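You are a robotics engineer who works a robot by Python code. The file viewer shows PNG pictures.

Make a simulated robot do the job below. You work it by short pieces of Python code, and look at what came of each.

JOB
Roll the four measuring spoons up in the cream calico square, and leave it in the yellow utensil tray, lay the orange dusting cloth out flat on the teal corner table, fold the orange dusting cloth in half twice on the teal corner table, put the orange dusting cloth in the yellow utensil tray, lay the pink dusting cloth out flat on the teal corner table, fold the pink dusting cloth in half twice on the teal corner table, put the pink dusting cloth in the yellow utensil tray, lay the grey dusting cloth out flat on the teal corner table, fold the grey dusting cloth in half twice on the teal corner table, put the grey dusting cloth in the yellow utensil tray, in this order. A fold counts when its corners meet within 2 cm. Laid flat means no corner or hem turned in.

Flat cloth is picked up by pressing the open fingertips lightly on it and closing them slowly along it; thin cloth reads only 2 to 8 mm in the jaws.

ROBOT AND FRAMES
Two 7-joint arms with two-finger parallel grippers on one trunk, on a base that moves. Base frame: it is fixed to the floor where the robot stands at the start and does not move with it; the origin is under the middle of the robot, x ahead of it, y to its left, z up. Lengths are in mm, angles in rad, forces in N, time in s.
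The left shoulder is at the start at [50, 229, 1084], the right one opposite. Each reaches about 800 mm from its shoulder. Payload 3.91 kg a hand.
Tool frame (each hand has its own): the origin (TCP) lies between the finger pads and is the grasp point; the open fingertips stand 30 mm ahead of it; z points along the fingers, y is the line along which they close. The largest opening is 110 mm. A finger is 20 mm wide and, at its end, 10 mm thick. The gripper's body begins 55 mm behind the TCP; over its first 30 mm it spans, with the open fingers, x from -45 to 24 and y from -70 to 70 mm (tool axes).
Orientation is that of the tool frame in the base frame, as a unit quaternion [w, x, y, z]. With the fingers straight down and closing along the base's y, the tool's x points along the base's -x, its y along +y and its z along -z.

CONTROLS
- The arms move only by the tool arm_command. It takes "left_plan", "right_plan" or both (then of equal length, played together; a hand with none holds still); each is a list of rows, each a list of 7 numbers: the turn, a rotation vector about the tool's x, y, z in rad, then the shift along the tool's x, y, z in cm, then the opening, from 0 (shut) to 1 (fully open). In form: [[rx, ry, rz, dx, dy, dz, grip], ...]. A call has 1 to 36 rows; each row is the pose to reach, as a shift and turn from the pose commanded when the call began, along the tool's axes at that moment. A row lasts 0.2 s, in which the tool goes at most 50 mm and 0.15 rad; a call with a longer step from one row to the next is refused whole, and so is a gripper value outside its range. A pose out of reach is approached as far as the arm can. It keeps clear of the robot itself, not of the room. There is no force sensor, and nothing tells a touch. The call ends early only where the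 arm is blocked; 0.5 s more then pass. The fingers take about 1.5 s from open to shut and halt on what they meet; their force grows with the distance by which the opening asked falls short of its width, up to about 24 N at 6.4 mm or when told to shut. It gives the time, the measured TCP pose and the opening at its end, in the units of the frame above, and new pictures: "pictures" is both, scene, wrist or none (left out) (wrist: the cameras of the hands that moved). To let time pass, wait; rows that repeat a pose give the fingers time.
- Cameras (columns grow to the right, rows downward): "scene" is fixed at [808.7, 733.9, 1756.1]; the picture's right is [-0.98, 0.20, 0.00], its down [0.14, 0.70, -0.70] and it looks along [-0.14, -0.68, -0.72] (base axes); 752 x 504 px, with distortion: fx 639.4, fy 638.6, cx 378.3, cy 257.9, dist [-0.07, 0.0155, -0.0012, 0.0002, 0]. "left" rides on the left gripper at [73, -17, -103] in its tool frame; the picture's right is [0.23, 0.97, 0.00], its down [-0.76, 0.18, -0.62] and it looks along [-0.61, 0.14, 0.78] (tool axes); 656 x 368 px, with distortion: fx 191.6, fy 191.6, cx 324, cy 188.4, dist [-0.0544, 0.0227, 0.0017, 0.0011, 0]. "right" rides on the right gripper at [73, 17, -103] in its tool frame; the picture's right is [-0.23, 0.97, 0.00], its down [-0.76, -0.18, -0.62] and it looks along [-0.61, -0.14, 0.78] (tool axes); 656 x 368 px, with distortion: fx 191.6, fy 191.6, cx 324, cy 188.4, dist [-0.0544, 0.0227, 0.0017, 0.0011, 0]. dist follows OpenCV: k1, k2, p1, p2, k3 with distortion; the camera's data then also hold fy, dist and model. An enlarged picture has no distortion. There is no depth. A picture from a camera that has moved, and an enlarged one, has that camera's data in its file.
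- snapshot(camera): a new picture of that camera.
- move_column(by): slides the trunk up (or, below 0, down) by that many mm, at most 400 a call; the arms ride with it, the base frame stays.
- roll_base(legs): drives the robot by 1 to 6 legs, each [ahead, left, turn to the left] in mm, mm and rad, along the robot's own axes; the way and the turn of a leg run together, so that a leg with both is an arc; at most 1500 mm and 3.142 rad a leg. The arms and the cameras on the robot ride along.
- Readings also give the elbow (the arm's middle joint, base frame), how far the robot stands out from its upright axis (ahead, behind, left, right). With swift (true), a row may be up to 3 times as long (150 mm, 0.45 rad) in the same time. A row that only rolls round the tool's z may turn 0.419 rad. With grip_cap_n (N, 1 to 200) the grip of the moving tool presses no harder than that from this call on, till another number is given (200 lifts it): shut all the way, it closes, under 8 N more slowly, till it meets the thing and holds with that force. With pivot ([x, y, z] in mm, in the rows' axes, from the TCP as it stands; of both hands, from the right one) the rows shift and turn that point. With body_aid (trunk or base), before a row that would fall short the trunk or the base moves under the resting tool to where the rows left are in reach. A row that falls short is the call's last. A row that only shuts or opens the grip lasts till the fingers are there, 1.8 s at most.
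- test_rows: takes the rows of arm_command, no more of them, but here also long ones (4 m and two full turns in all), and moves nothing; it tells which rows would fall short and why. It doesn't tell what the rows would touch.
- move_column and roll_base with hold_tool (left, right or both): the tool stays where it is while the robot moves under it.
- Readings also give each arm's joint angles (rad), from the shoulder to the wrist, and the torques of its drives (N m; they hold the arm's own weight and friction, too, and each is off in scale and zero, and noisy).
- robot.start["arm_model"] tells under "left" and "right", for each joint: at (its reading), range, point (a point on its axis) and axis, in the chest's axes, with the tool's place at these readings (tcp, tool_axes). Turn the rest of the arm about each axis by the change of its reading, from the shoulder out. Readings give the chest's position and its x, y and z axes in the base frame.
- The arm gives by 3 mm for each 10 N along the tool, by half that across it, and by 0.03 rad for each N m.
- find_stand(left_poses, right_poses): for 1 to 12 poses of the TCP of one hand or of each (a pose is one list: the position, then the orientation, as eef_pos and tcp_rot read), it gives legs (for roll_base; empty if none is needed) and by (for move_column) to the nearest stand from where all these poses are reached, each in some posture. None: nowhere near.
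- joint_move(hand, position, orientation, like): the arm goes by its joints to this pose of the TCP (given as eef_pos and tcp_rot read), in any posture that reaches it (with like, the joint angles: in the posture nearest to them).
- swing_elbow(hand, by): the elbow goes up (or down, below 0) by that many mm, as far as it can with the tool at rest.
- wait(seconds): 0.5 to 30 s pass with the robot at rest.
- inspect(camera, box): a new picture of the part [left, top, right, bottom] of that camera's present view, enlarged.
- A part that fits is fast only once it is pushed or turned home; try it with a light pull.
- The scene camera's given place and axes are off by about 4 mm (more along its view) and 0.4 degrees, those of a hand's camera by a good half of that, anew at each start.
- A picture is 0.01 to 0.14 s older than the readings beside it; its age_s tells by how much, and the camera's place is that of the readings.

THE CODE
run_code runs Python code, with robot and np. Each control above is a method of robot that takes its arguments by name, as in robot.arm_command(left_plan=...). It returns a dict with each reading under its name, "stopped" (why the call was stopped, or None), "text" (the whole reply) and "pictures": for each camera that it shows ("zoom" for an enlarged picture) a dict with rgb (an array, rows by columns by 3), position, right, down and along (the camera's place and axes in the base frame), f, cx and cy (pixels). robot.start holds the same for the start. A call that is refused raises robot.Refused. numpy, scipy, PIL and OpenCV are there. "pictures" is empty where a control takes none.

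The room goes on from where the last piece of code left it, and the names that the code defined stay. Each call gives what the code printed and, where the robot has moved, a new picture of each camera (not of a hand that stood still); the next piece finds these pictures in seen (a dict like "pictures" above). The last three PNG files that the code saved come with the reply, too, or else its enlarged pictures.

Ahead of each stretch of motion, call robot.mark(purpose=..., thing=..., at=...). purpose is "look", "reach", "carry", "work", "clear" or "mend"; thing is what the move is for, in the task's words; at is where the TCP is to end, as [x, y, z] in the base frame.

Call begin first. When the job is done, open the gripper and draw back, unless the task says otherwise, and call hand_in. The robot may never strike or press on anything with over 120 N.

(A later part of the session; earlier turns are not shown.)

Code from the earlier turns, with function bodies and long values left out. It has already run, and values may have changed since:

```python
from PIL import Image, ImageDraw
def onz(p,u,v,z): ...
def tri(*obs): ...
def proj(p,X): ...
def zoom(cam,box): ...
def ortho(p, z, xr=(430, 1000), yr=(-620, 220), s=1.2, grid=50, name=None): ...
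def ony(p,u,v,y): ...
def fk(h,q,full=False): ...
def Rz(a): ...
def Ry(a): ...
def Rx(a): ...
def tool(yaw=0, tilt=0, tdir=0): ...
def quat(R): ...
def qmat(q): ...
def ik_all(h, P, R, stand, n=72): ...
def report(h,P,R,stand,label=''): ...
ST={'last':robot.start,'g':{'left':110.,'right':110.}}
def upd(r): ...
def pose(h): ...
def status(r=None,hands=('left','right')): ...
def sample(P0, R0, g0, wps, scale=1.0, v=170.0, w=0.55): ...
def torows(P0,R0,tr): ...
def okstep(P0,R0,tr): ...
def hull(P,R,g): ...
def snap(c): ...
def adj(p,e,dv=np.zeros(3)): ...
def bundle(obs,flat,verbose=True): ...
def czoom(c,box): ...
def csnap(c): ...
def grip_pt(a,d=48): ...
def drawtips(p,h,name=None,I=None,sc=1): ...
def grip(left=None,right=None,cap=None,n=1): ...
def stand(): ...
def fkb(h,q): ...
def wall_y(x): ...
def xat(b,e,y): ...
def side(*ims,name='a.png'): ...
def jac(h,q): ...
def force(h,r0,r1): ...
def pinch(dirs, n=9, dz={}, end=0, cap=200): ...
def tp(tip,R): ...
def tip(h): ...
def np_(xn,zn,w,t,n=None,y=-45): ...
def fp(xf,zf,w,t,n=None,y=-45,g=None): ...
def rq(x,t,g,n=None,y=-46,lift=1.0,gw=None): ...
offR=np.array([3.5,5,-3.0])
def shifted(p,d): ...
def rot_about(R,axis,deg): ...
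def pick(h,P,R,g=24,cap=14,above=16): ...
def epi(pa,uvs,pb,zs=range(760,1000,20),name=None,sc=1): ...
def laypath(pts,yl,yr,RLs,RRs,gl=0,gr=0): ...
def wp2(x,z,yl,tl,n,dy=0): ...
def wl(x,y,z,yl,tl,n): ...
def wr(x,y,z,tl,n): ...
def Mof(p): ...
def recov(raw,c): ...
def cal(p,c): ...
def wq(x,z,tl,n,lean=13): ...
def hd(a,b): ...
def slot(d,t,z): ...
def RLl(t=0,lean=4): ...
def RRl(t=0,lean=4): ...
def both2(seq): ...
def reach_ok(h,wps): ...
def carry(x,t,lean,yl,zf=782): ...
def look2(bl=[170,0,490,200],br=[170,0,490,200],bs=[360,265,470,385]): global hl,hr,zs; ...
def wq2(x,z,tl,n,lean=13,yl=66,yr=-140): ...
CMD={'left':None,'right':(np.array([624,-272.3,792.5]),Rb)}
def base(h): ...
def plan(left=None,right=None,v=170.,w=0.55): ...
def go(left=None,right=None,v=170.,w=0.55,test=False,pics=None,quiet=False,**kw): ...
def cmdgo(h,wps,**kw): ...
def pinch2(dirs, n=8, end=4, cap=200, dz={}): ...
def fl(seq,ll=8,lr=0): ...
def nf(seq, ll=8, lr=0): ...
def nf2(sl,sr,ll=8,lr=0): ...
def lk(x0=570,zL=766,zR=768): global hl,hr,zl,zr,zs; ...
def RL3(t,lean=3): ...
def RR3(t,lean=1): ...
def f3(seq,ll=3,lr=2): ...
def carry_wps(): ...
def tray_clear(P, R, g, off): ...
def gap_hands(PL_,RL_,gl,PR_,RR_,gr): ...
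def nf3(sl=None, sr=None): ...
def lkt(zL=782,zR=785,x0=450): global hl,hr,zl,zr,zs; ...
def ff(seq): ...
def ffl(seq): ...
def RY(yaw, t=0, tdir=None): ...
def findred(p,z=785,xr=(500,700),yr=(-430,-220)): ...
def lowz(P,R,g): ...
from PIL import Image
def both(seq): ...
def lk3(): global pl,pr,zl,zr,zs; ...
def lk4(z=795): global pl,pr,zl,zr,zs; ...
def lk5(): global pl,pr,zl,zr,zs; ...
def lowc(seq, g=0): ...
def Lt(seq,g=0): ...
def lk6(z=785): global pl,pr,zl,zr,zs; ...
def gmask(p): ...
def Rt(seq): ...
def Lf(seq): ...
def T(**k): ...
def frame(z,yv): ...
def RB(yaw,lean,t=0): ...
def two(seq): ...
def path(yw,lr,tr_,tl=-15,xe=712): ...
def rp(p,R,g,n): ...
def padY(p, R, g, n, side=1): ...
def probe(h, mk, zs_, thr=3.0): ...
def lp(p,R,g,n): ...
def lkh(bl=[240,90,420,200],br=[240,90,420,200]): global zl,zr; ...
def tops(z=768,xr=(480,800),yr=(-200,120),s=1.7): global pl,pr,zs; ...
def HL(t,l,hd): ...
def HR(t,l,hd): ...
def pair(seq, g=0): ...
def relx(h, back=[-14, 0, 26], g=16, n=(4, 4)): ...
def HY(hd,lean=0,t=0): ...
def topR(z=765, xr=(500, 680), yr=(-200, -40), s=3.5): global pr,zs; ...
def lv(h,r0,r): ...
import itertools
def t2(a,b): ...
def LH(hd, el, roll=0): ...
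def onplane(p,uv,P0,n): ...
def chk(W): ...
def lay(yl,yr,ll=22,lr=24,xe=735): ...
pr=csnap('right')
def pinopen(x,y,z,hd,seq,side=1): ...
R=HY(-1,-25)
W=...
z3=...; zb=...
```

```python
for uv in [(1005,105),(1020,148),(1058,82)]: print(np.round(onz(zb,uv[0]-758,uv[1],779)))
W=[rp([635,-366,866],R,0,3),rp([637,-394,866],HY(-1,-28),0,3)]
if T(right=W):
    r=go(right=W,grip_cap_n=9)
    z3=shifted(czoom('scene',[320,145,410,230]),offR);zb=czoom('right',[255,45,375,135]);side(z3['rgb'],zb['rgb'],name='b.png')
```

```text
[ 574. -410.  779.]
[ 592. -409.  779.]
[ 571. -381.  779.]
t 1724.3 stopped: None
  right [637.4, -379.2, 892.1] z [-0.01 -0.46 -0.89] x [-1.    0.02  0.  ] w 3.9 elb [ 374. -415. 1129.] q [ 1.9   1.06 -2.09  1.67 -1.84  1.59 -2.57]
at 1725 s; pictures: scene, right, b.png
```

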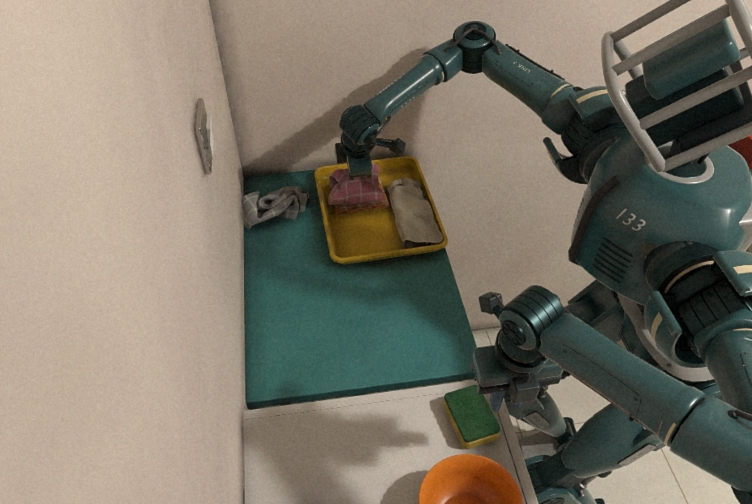

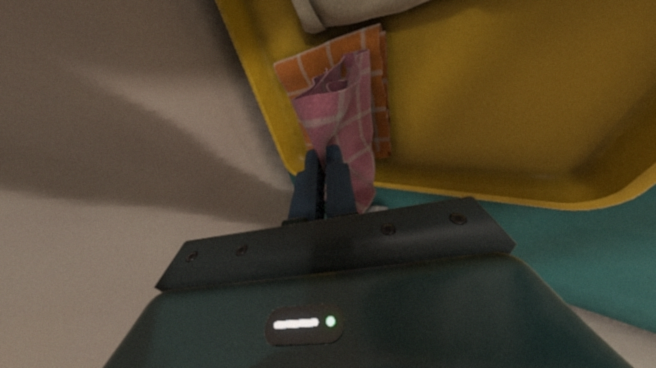

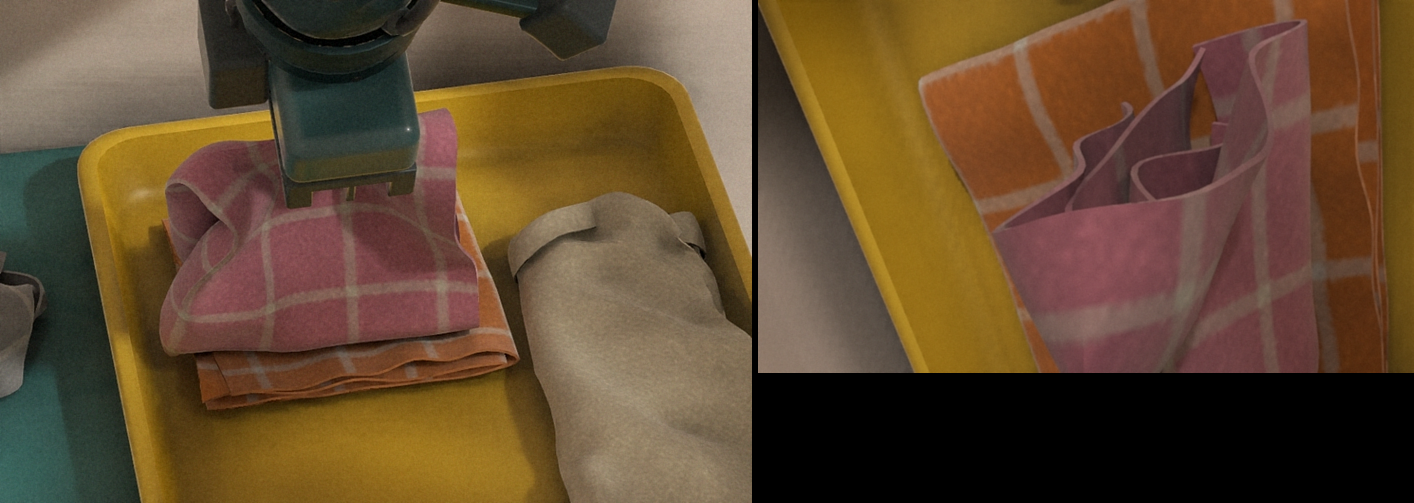

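```python
W=[rp([637,-387,855],HY(-1,-26),0,2),rp([637,-366,830],HY(-1,-18),0,3),rp([637,-346,805],HY(-1,-18),0,3),rp([637,-333,788],HY(-1,-20),0,3)]
if T(right=W):
    r=go(right=W,grip_cap_n=9)
    z3=shifted(czoom('scene',[320,165,410,250]),offR);zb=czoom('right',[190,30,410,200]);side(z3['rgb'],zb['rgb'],name='b.png')
    topR(779,(540,730),(-460,-250),2.8)
```

```text
t 1727.3 stopped: None
  right [637.0, -321.2, 816.1] z [-0.01 -0.34 -0.94] x [-1.    0.02  0.  ] w 3.9 elb [ 400. -401. 1107.] q [ 1.75  0.98 -2.1   1.68 -1.78  1.4  -2.43]
at 1727 s; pictures: scene, right, b.png, a.png
```

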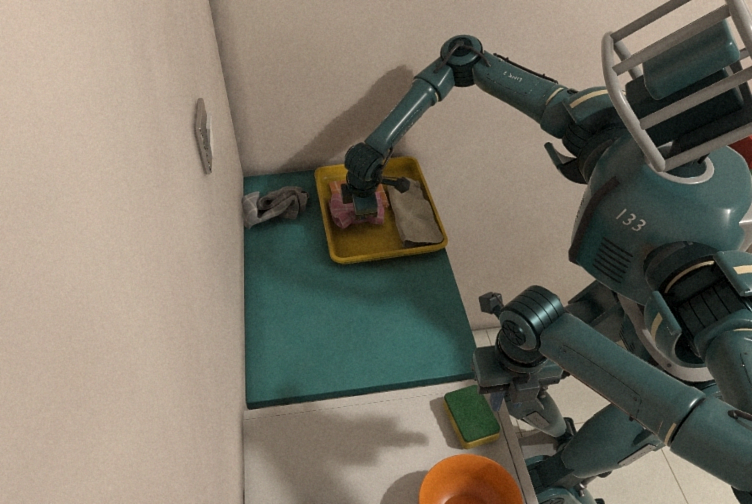

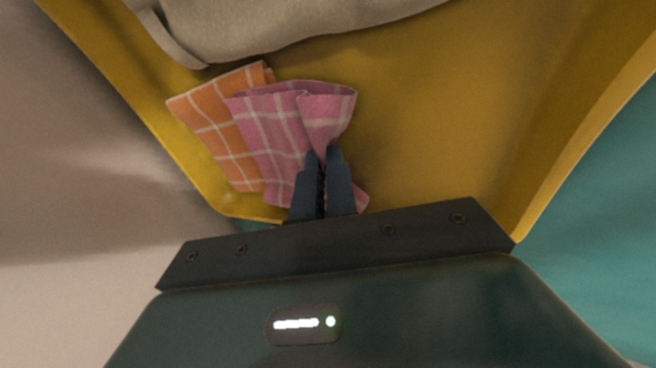

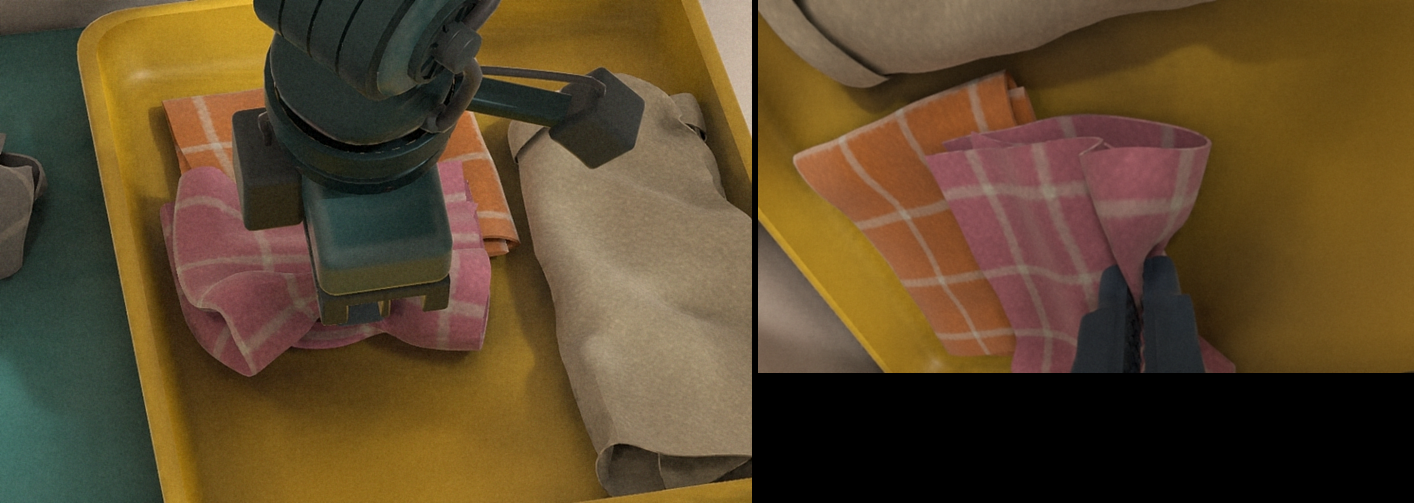

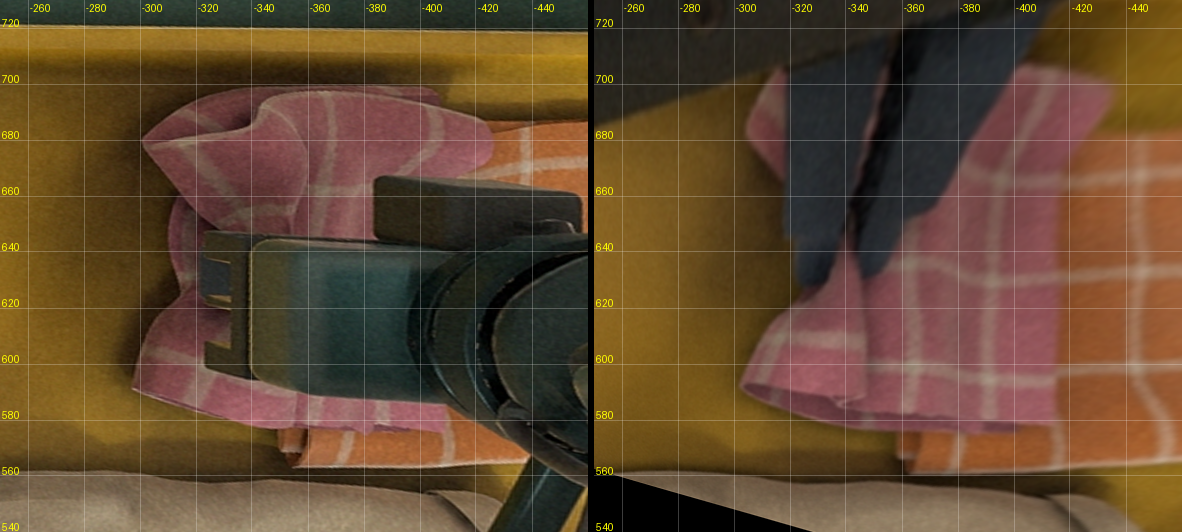

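```python
robot.mark(purpose='clear',thing='pink dusting cloth',at=[650,-300,900])
R=HY(-1,-18)
W=[padY([637,-335,789],R,26,4,-1),padY([637,-322,803],R,30,3,-1),rp([640,-295,835],HY(-1,-8),30,3),rp([650,-290,870],HY(-1,0),30,3)]
if T(right=W):
    r=go(right=W,grip_cap_n=200)
    z3=shifted(czoom('scene',[320,165,410,250]),offR);zb=czoom('right',[170,70,370,210]);side(z3['rgb'],zb['rgb'],name='b.png')
    topR(779,(540,730),(-460,-250),2.8)
```

```text
t 1730.5 stopped: None
  right [650.3, -288.9, 900.3] z [ 0. -0. -1.] x [-1.    0.02 -0.  ] w 30.1 elb [ 378. -414. 1122.] q [ 1.84  1.06 -1.91  1.63 -1.45  1.46 -2.62]
at 1731 s; pictures: scene, right, b.png, a.png
```

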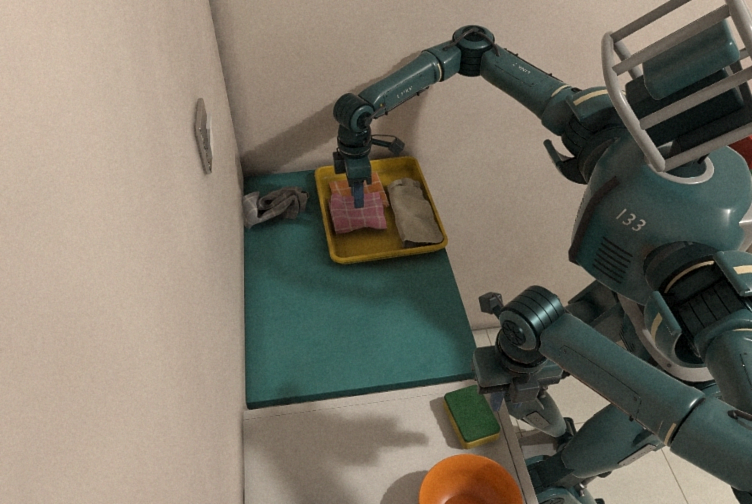

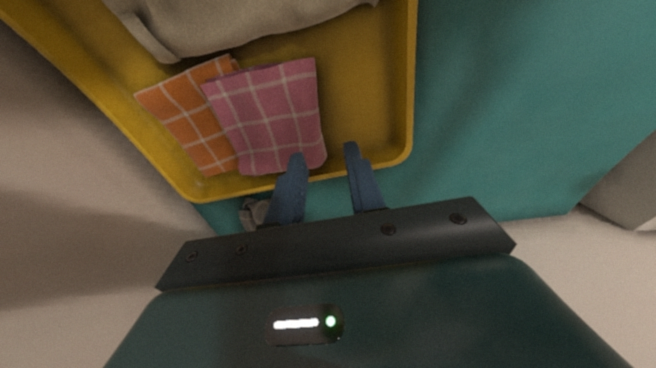

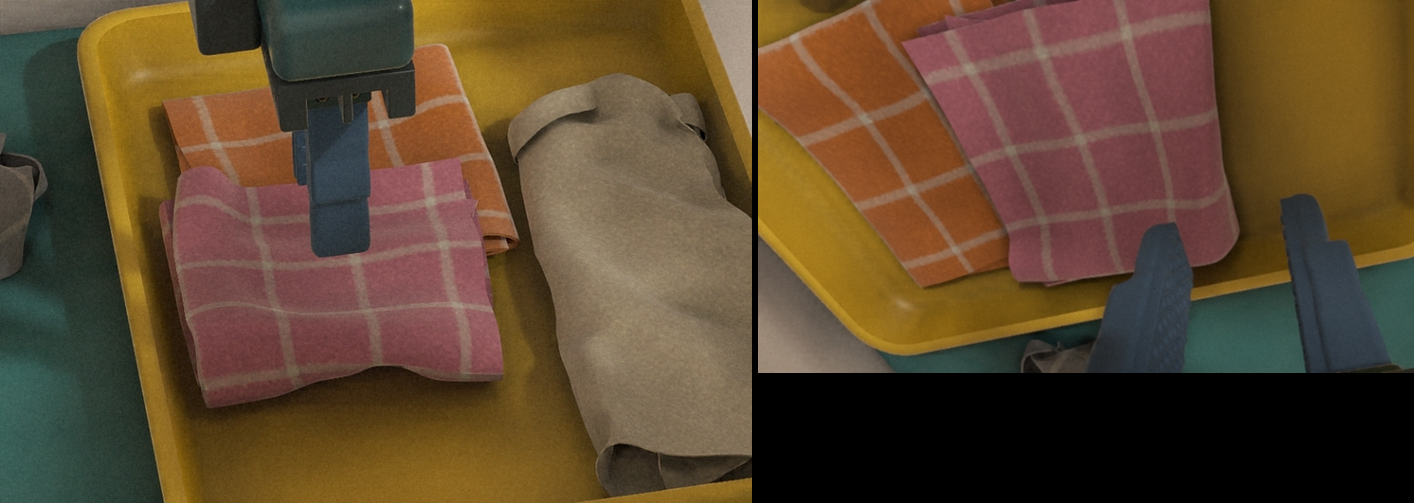

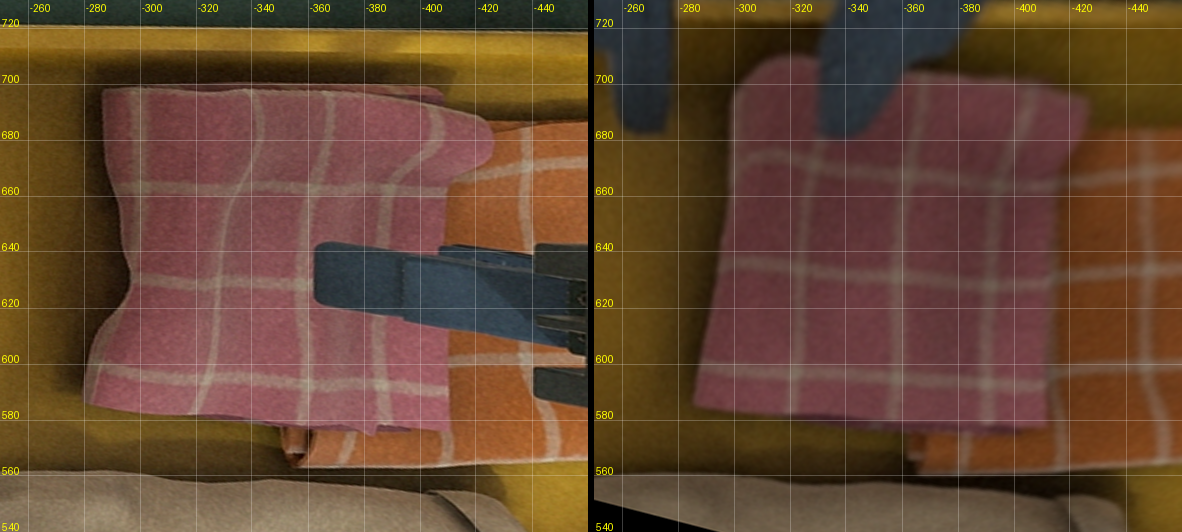

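```python
z3=shifted(czoom('scene',[366,184,392,208]),offR);zb=czoom('right',[195,55,255,105]);side(z3['rgb'],zb['rgb'],name='b.png')
```

```text
at 1731 s; pictures: b.png
```

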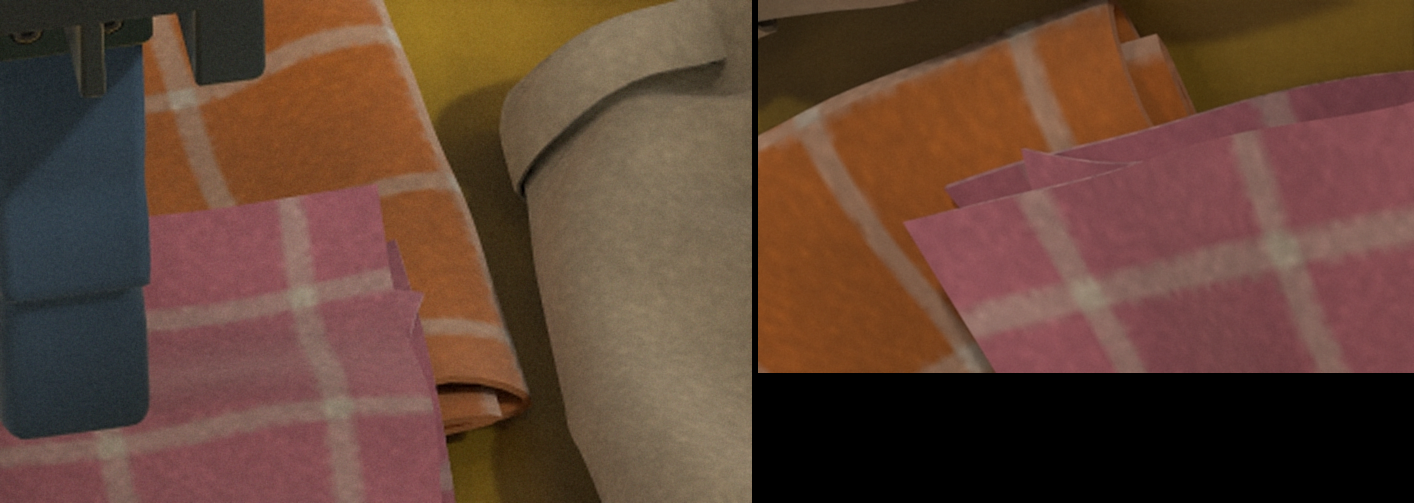

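```python
C={'4':tri((z3,377,186),(zb,905-758,221)),'1':tri((z3,396,242),(zb,947-758,186)),'3':tri((z3,424,294),(zb,1024-758,149))}
C={k:v[0] for k,v in C.items() if print(k,v) is None}
for a,b in itertools.combinations(C,2): print(a,b,round(np.linalg.norm(C[a]-C[b]),1))
```

```text
4 (array([ 576.95964323, -409.96756277,  779.39518965]), [1.2, 1.2])
1 (array([ 574.6168441 , -406.27487282,  770.44649099]), [1.1, 1.1])
3 (array([ 573.25937022, -391.19067159,  771.94309589]), [1.1, 1.1])
4 1 10.0
4 3 20.5
1 3 15.2
at 1731 s; pictures: none, as the robot has not moved
```

```python
robot.mark(purpose='mend',thing='pink dusting cloth',at=[598,-355,800])
r0=go(right=[rp([618,-312,820],HY(-18,-5),6,4),rp([611,-313,785],HY(-18,-5),4,3)],grip_cap_n=200,quiet=True)
z=probe('right',lambda z:padY([611,-312,z],HY(-18,-5),4,2,1),[771,769,767.5,766],thr=5)
r1=go(right=pinopen(611,-312,z,-18,[(20,-4,3),(45,-5,4),(68,-4,4),(90,-3.2,4)]),grip_cap_n=200,quiet=True);lv('right',r0,r1)
za=czoom('right',[200,60,400,200])
P,R=CMD['right'];t_=P+30*R[:,2]
robot.mark(purpose='clear',thing='pink dusting cloth',at=[640,-320,900])
r=go(right=[rp(t_+[0,0,20],HY(-18,-3),90,3),rp([625,-330,850],HY(-10,0),60,4),rp([645,-320,872],HY(-5,0),36,3)],grip_cap_n=200)
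z3=shifted(czoom('scene',[360,180,396,212]),offR);zb=czoom('right',[215,35,295,105]);side(z3['rgb'],zb['rgb'],name='b.png');Image.fromarray(za['rgb']).save('c.png')
```

```text
[(771, np.float64(-0.0), np.float64(2.2)), (769, np.float64(4.9), np.float64(3.9)), (767.5, np.float64(7.5), np.float64(5.3))]
  lean -2.26 centre z 774.52  +y finger 772.63  -y finger 776.42  F 14.9
t 1739.9 stopped: None
  right [645.3, -318.8, 902.2] z [ 0.  0. -1.] x [-1.    0.09  0.  ] w 35.9 elb [ 364. -421. 1121.] q [ 1.86  1.11 -1.93  1.6  -1.44  1.46 -2.64]
at 1740 s; pictures: scene, right, b.png, c.png
```

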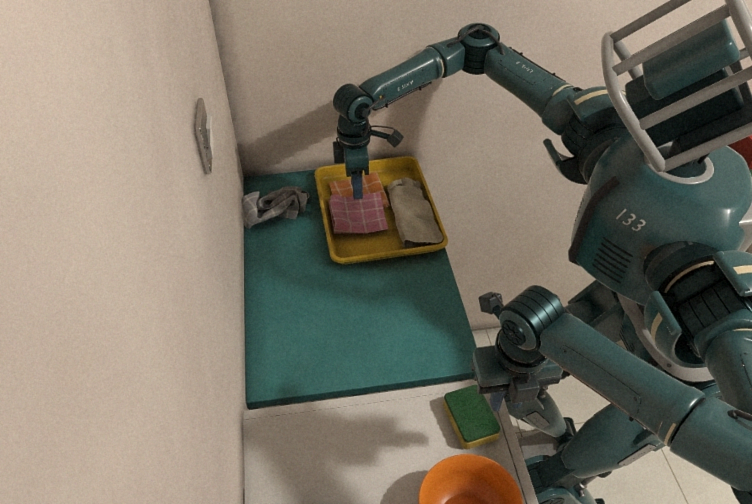

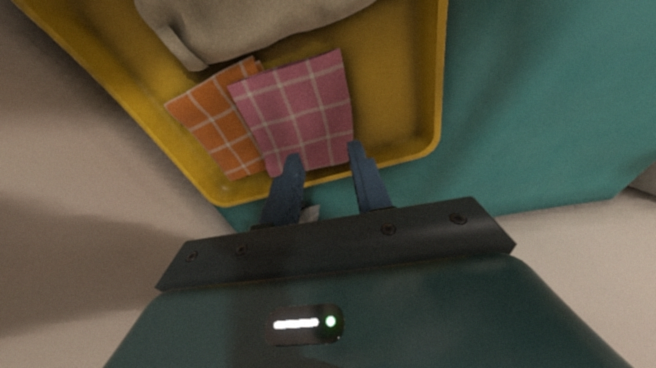

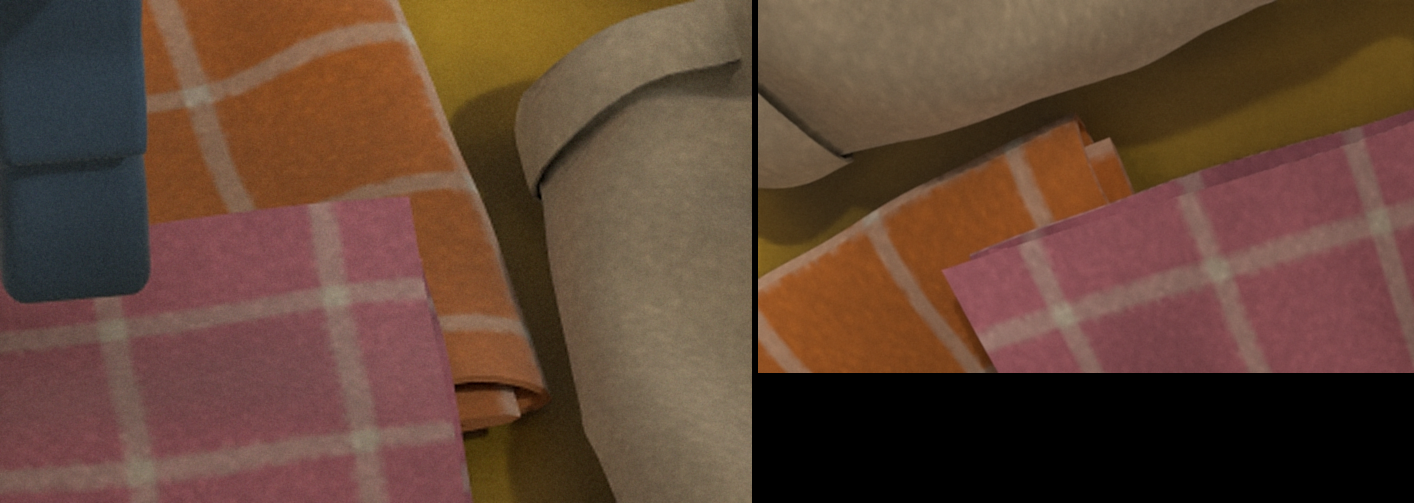

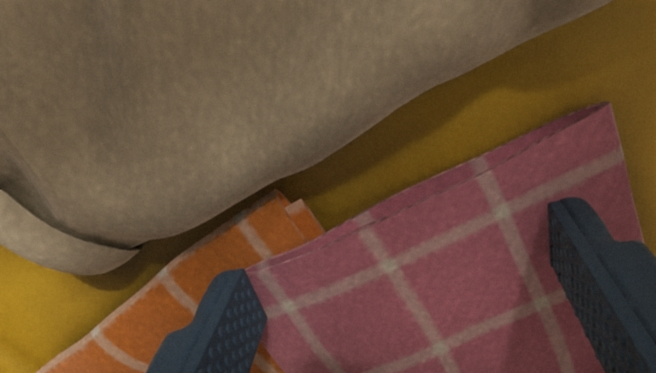

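```python
zp=shifted(czoom('scene',[236,172,316,236]),offR);zq=czoom('right',[230,170,350,240]);side(zp['rgb'],zq['rgb'],name='b.png')
ortho(zp,780,(710,920),(-540,-330),4,grid=20,name='a.png');print(CMD['right'])
```

```text
(array([ 645., -320.,  902.]), array([[-9.96194698e-01,  8.71557427e-02, -2.39414445e-16],
       [ 8.71557427e-02,  9.96194698e-01,  1.47851908e-16],
       [-2.06989318e-16, -2.30686879e-16, -1.00000000e+00]]))
at 1740 s; pictures: b.png, a.png
```

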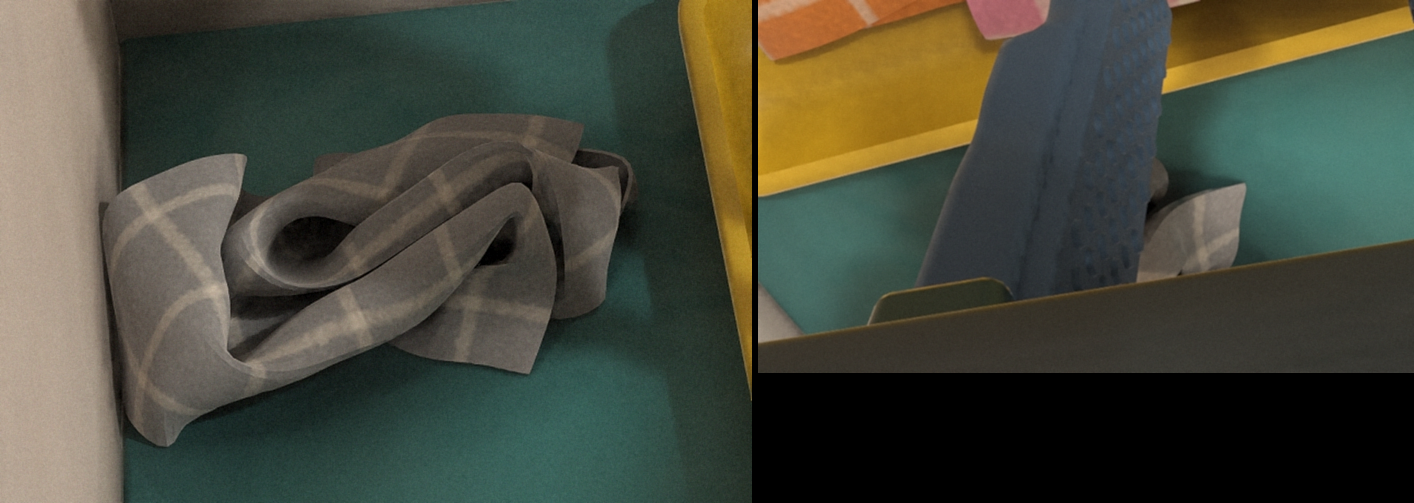

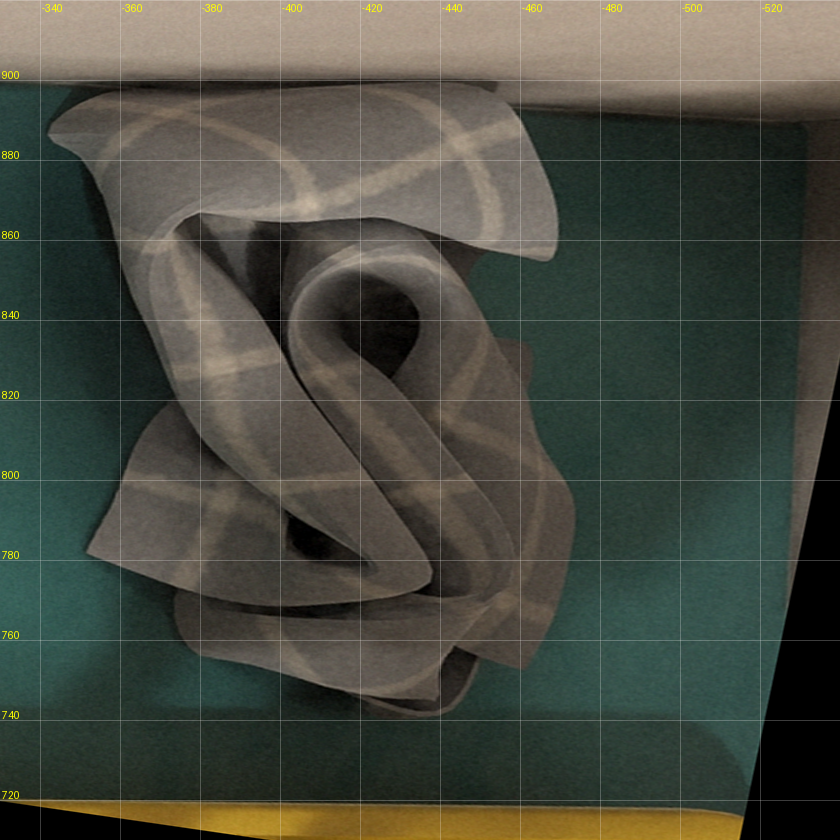

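```python
print(tri((zp,530,374),(zq,1246-758,183)),tri((zp,470,300),(zq,1202-758,246)),tri((zp,458,362),(zq,1238-758,229)))
for uv in [(530,374),(470,300),(552,308),(458,362),(395,345)]: print(uv,np.round(onz(zp,*uv,765)),np.round(onz(zp,*uv,775)))
```

```text
(array([ 782.3968421 , -372.99393529,  763.74114615]), [2.8, 2.8]) (array([ 795.61402063, -393.31909749,  776.00370246]), [1.2, 1.2]) (array([ 802.44742447, -382.88622174,  763.34505702]), [2.6, 2.6])
(530, 374) [ 781. -368.  765.] [ 781. -357.  775.]
(470, 300) [ 795. -404.  765.] [ 795. -393.  775.]
(552, 308) [ 771. -396.  765.] [ 772. -384.  775.]
(458, 362) [ 801. -378.  765.] [ 801. -366.  775.]
(395, 345) [ 819. -389.  765.] [ 819. -377.  775.]
at 1740 s; pictures: none, as the robot has not moved
```

```python
robot.mark(purpose='reach',thing='grey dusting cloth',at=[795,-388,797])
def TT(hd,t,tdir,lean=0): return rot_about(tool(hd,t,tdir),tool(hd,t,tdir)[:,0],lean)
Rg=TT(-198,14,-18)
W=[rp([700,-335,885],tool(-70,8,-18),32,8),rp([755,-365,870],tool(-140,12,-18),30,9),rp([792,-386,822],Rg,30,8)]
print(np.round(Rg,2))
if go(right=W,test=True):
    r=go(right=W,grip_cap_n=200)
    zq=czoom('right',[230,60,430,200]);zp2=shifted(czoom('scene',[250,175,330,240]),offR);side(zq['rgb'],zp2['rgb'],name='b.png')
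    side(ortho(zp,766,(740,860),(-440,-340),5,grid=10),ortho(zq,766,(740,860),(-440,-340),5,grid=10),name='a.png')
```

```text
[[ 0.92 -0.31  0.23]
 [-0.3  -0.95 -0.07]
 [ 0.24  0.   -0.97]]
right rows 169 min tip z 820 body z 894 max x 861 y -469..-227
right hand would fall short: row 29, 30, 31, 32, 33, 34 (row 29: joint 7 at its end (1 is at the shoulder); short by 6.0 mm and 0.436 rad; another posture of the arm reaches the last pose; with body_aid the robot looks for a place from which the rows are in reach)
at 1740 s; pictures: scene
```

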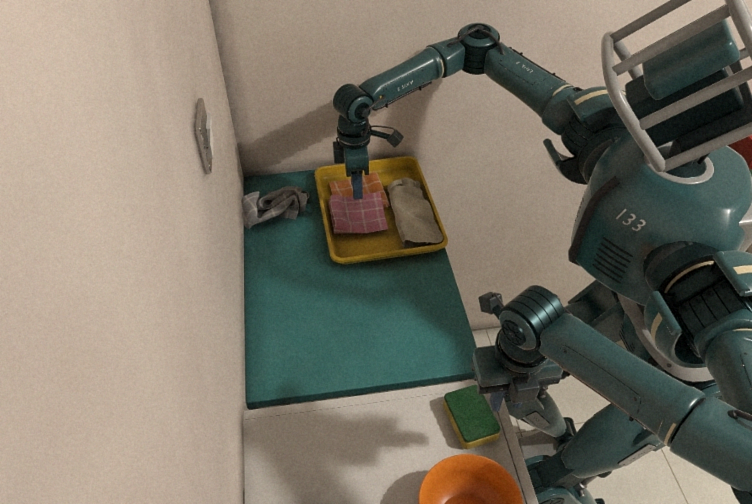

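```python
W1=[rp([690,-332,885],tool(-50,6,-18),32,6),rp([735,-352,875],tool(-105,10,-18),30,7)]
W2=[rp([770,-373,850],tool(-155,12,-18),30,7),rp([792,-386,818],Rg,30,6)]
if go(right=W1,test=True):
    r=go(right=W1,grip_cap_n=200,quiet=True)
    if go(right=W2,test=True):
        r=go(right=W2,grip_cap_n=200)
        zq=czoom('right',[230,60,430,200]);zp2=shifted(czoom('scene',[250,175,330,240]),offR);side(zq['rgb'],zp2['rgb'],name='b.png')
        side(ortho(zp,766,(740,860),(-440,-340),5,grid=10),ortho(zq,766,(740,860),(-440,-340),5,grid=10),name='a.png')
```

```text
right rows 16 min tip z 871 body z 946 max x 794 y -410..-230
every row is in reach
right rows 15 min tip z 816 body z 890 max x 861 y -453..-245
every row is in reach
t 1747.3 stopped: None
  right [785.1, -382.9, 846.9] z [ 0.23 -0.07 -0.97] x [ 0.92 -0.3   0.24] w 29.4 elb [ 447. -363. 1094.] q [ 1.64  0.79 -1.95  0.92 -1.41  1.12  0.39]
at 1747 s; pictures: scene, right, b.png, a.png
```

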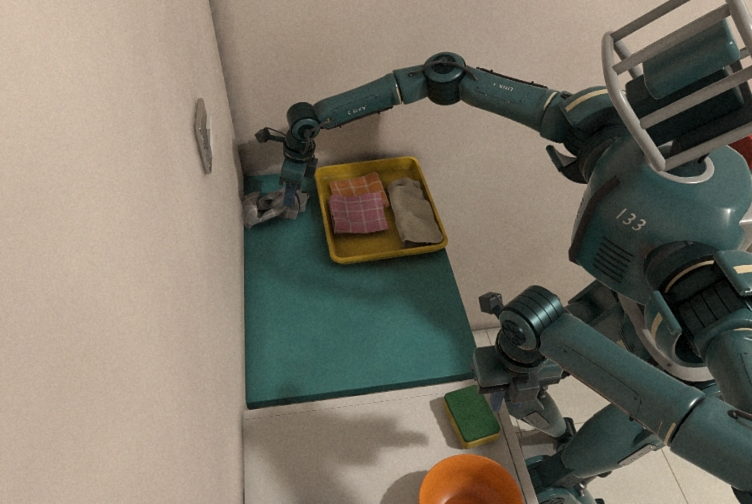

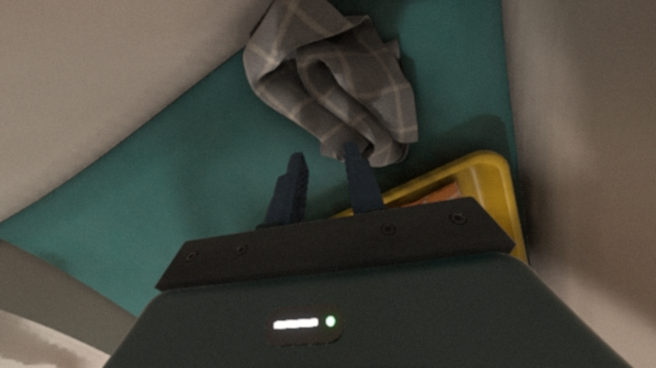

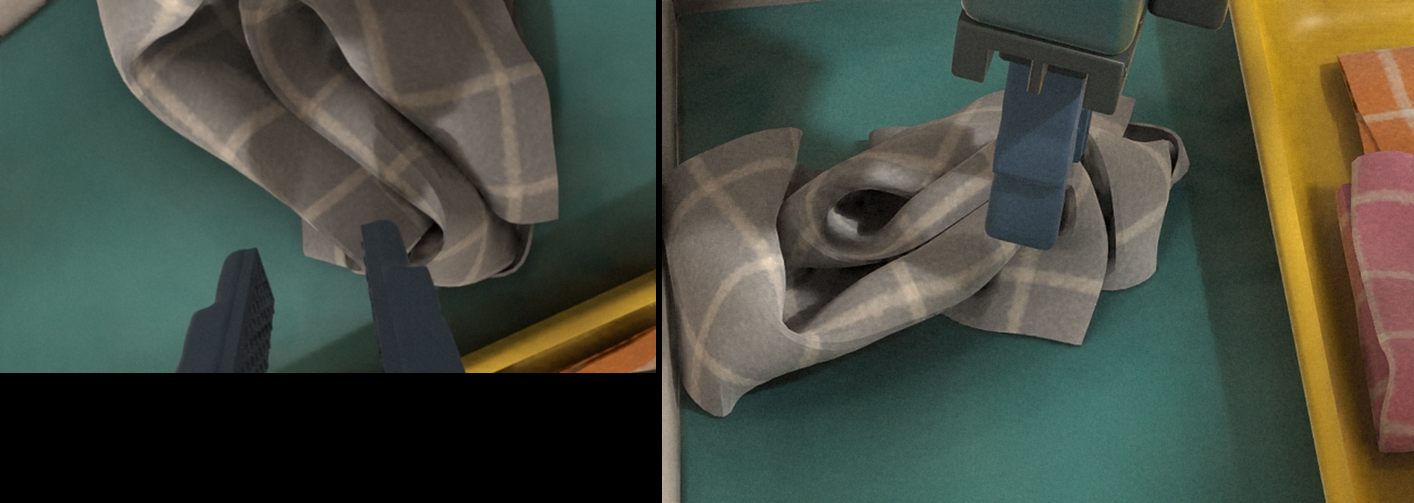

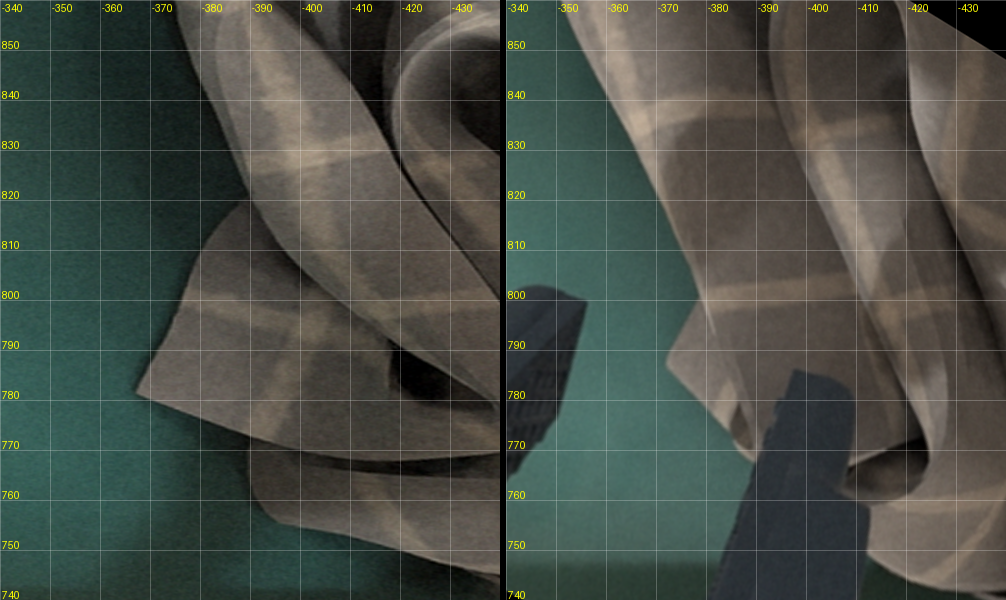

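```python
print(CMD['right'][0], tip('right'), ST['g'])
topR(766,(730,900),(-500,-330),4)
Image.fromarray(pr['rgb']).resize((1312,736),Image.LANCZOS).save('b.png')
Image.fromarray(csnap('scene')['rgb']).save('c.png')
```

```text
[ 785.09755814 -383.75726069  847.10887179] [ 792.01044155 -384.96525568  817.77989498] {'left': np.float64(20.0), 'right': np.float64(30.0)}
at 1747 s; pictures: a.png, b.png, c.png
```

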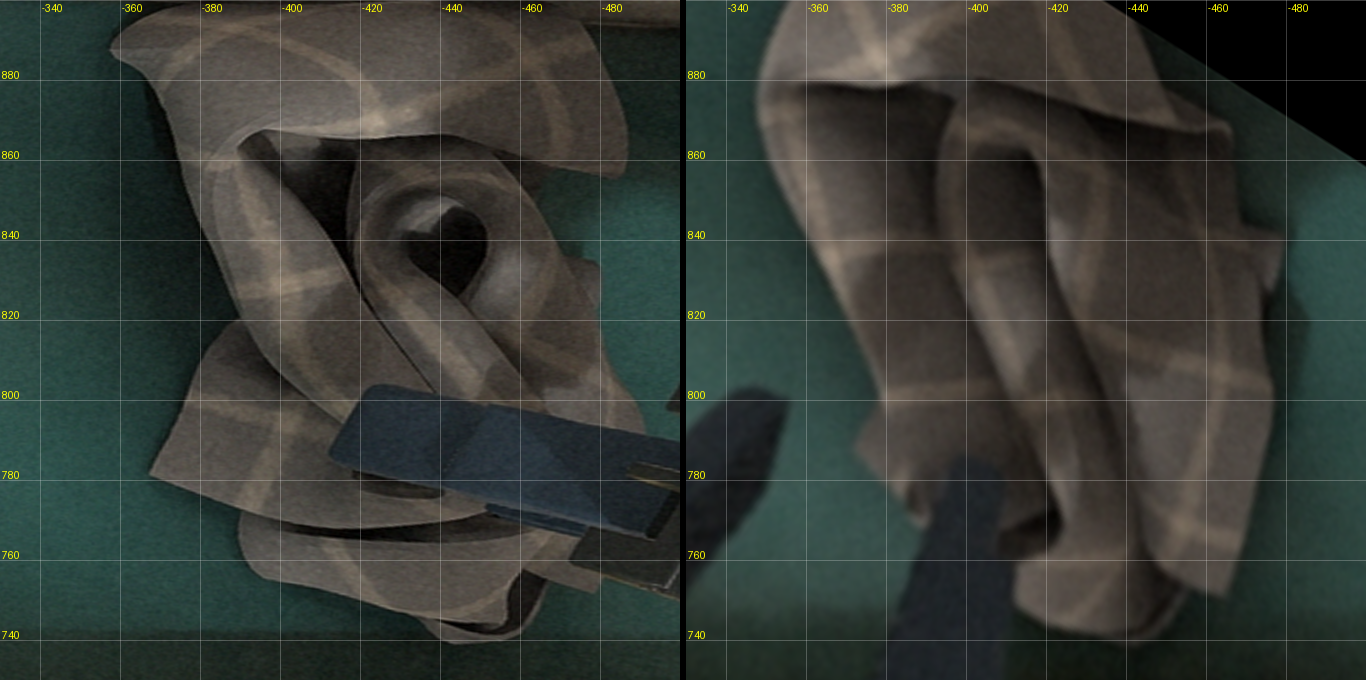

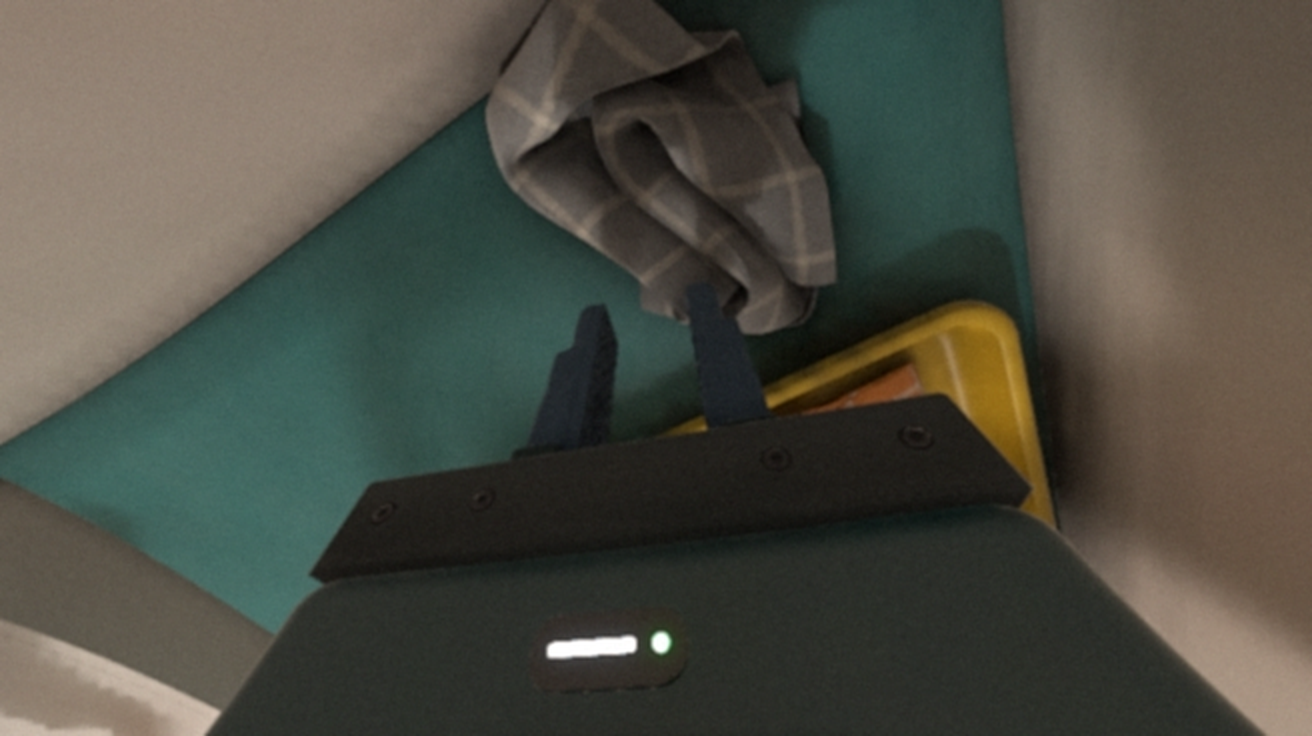

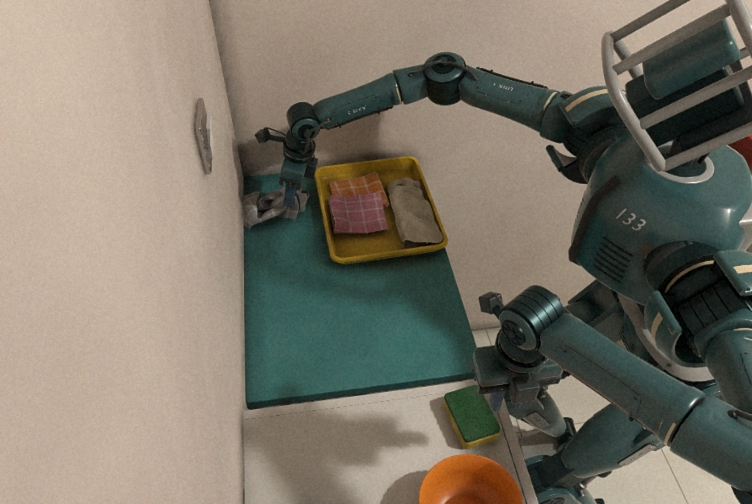

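```python
zr=czoom('right',[280,90,420,190]); zs=shifted(czoom('scene',[250,185,310,230]),offR)
def foot(I,p,c,R,g,col='red'):
    d=ImageDraw.Draw(I)
    for sy in(-1,1):
        Q=[np.array(c)+R[:,0]*a+R[:,1]*sy*(g/2+b) for a,b in[(-10,0),(10,0),(10,10),(-10,10),(-10,0)]]
        d.line([tuple(u) for u in proj(p,Q)],fill=col,width=1)
    return I
A=Image.fromarray(zr['rgb']);B=Image.fromarray(zs['rgb'])
for I,p in((A,zr),(B,zs)):
    foot(I,p,[792,-385,767],Rg,26)
print(A.size,B.size)
from PIL import ImageEnhance
side(ImageEnhance.Brightness(A).enhance(1.8),ImageEnhance.Brightness(B).enhance(1.8),name='a.png')
```

```text
(656, 373) (752, 503)
at 1747 s; pictures: a.png
```

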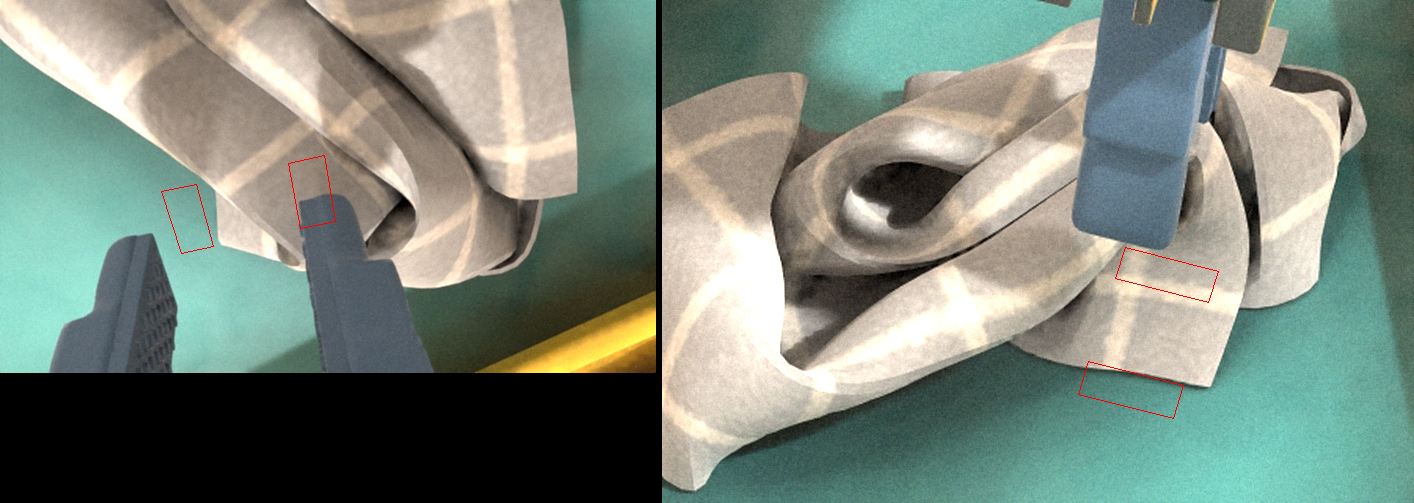

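```python
Rg=TT(-201,8,-21,0)
for l in(2,-2):
    R_=TT(-201,8,-21,l);print(l,R_[:,1].round(3),R_[:,0].round(3))
lg=2 if TT(-201,8,-21,2)[2,1]>0 else -2      # +y finger (inner) higher
Rg=TT(-201,8,-21,lg)
W=dict(right=[rp([785,-381,797],Rg,28,3),rp([786,-382,779],Rg,27,3),rp([793.5,-386,771],Rg,27,3)])
go(test=True,**W)
robot.mark(purpose='reach',thing='grey dusting cloth',at=[float(v) for v in W['right'][-1][0]])
if T(**W): r0=go(**W,grip_cap_n=200)
zr=czoom('right',[280,90,420,190]); zs=shifted(czoom('scene',[250,185,310,230]),offR)
side(ImageEnhance.Brightness(Image.fromarray(zr['rgb'])).enhance(1.3),ImageEnhance.Brightness(Image.fromarray(zs['rgb'])).enhance(1.3),name='a.png')
```

```text
2 [-0.354 -0.935 -0.035] [ 0.924 -0.355  0.139]
-2 [-0.363 -0.931  0.035] [ 0.924 -0.355  0.139]
right rows 9 min tip z 769 body z 846 max x 879 y -453..-287
every row is in reach
t 1749.6 stopped: None
  right [790.0, -382.5, 800.6] z [ 0.11 -0.08 -0.99] x [ 0.92 -0.36  0.14] w 27.8 elb [ 480. -322. 1061.] q [ 1.51  0.62 -1.93  0.6  -1.34  1.18  0.3 ]
at 1750 s; pictures: scene, right, a.png
```

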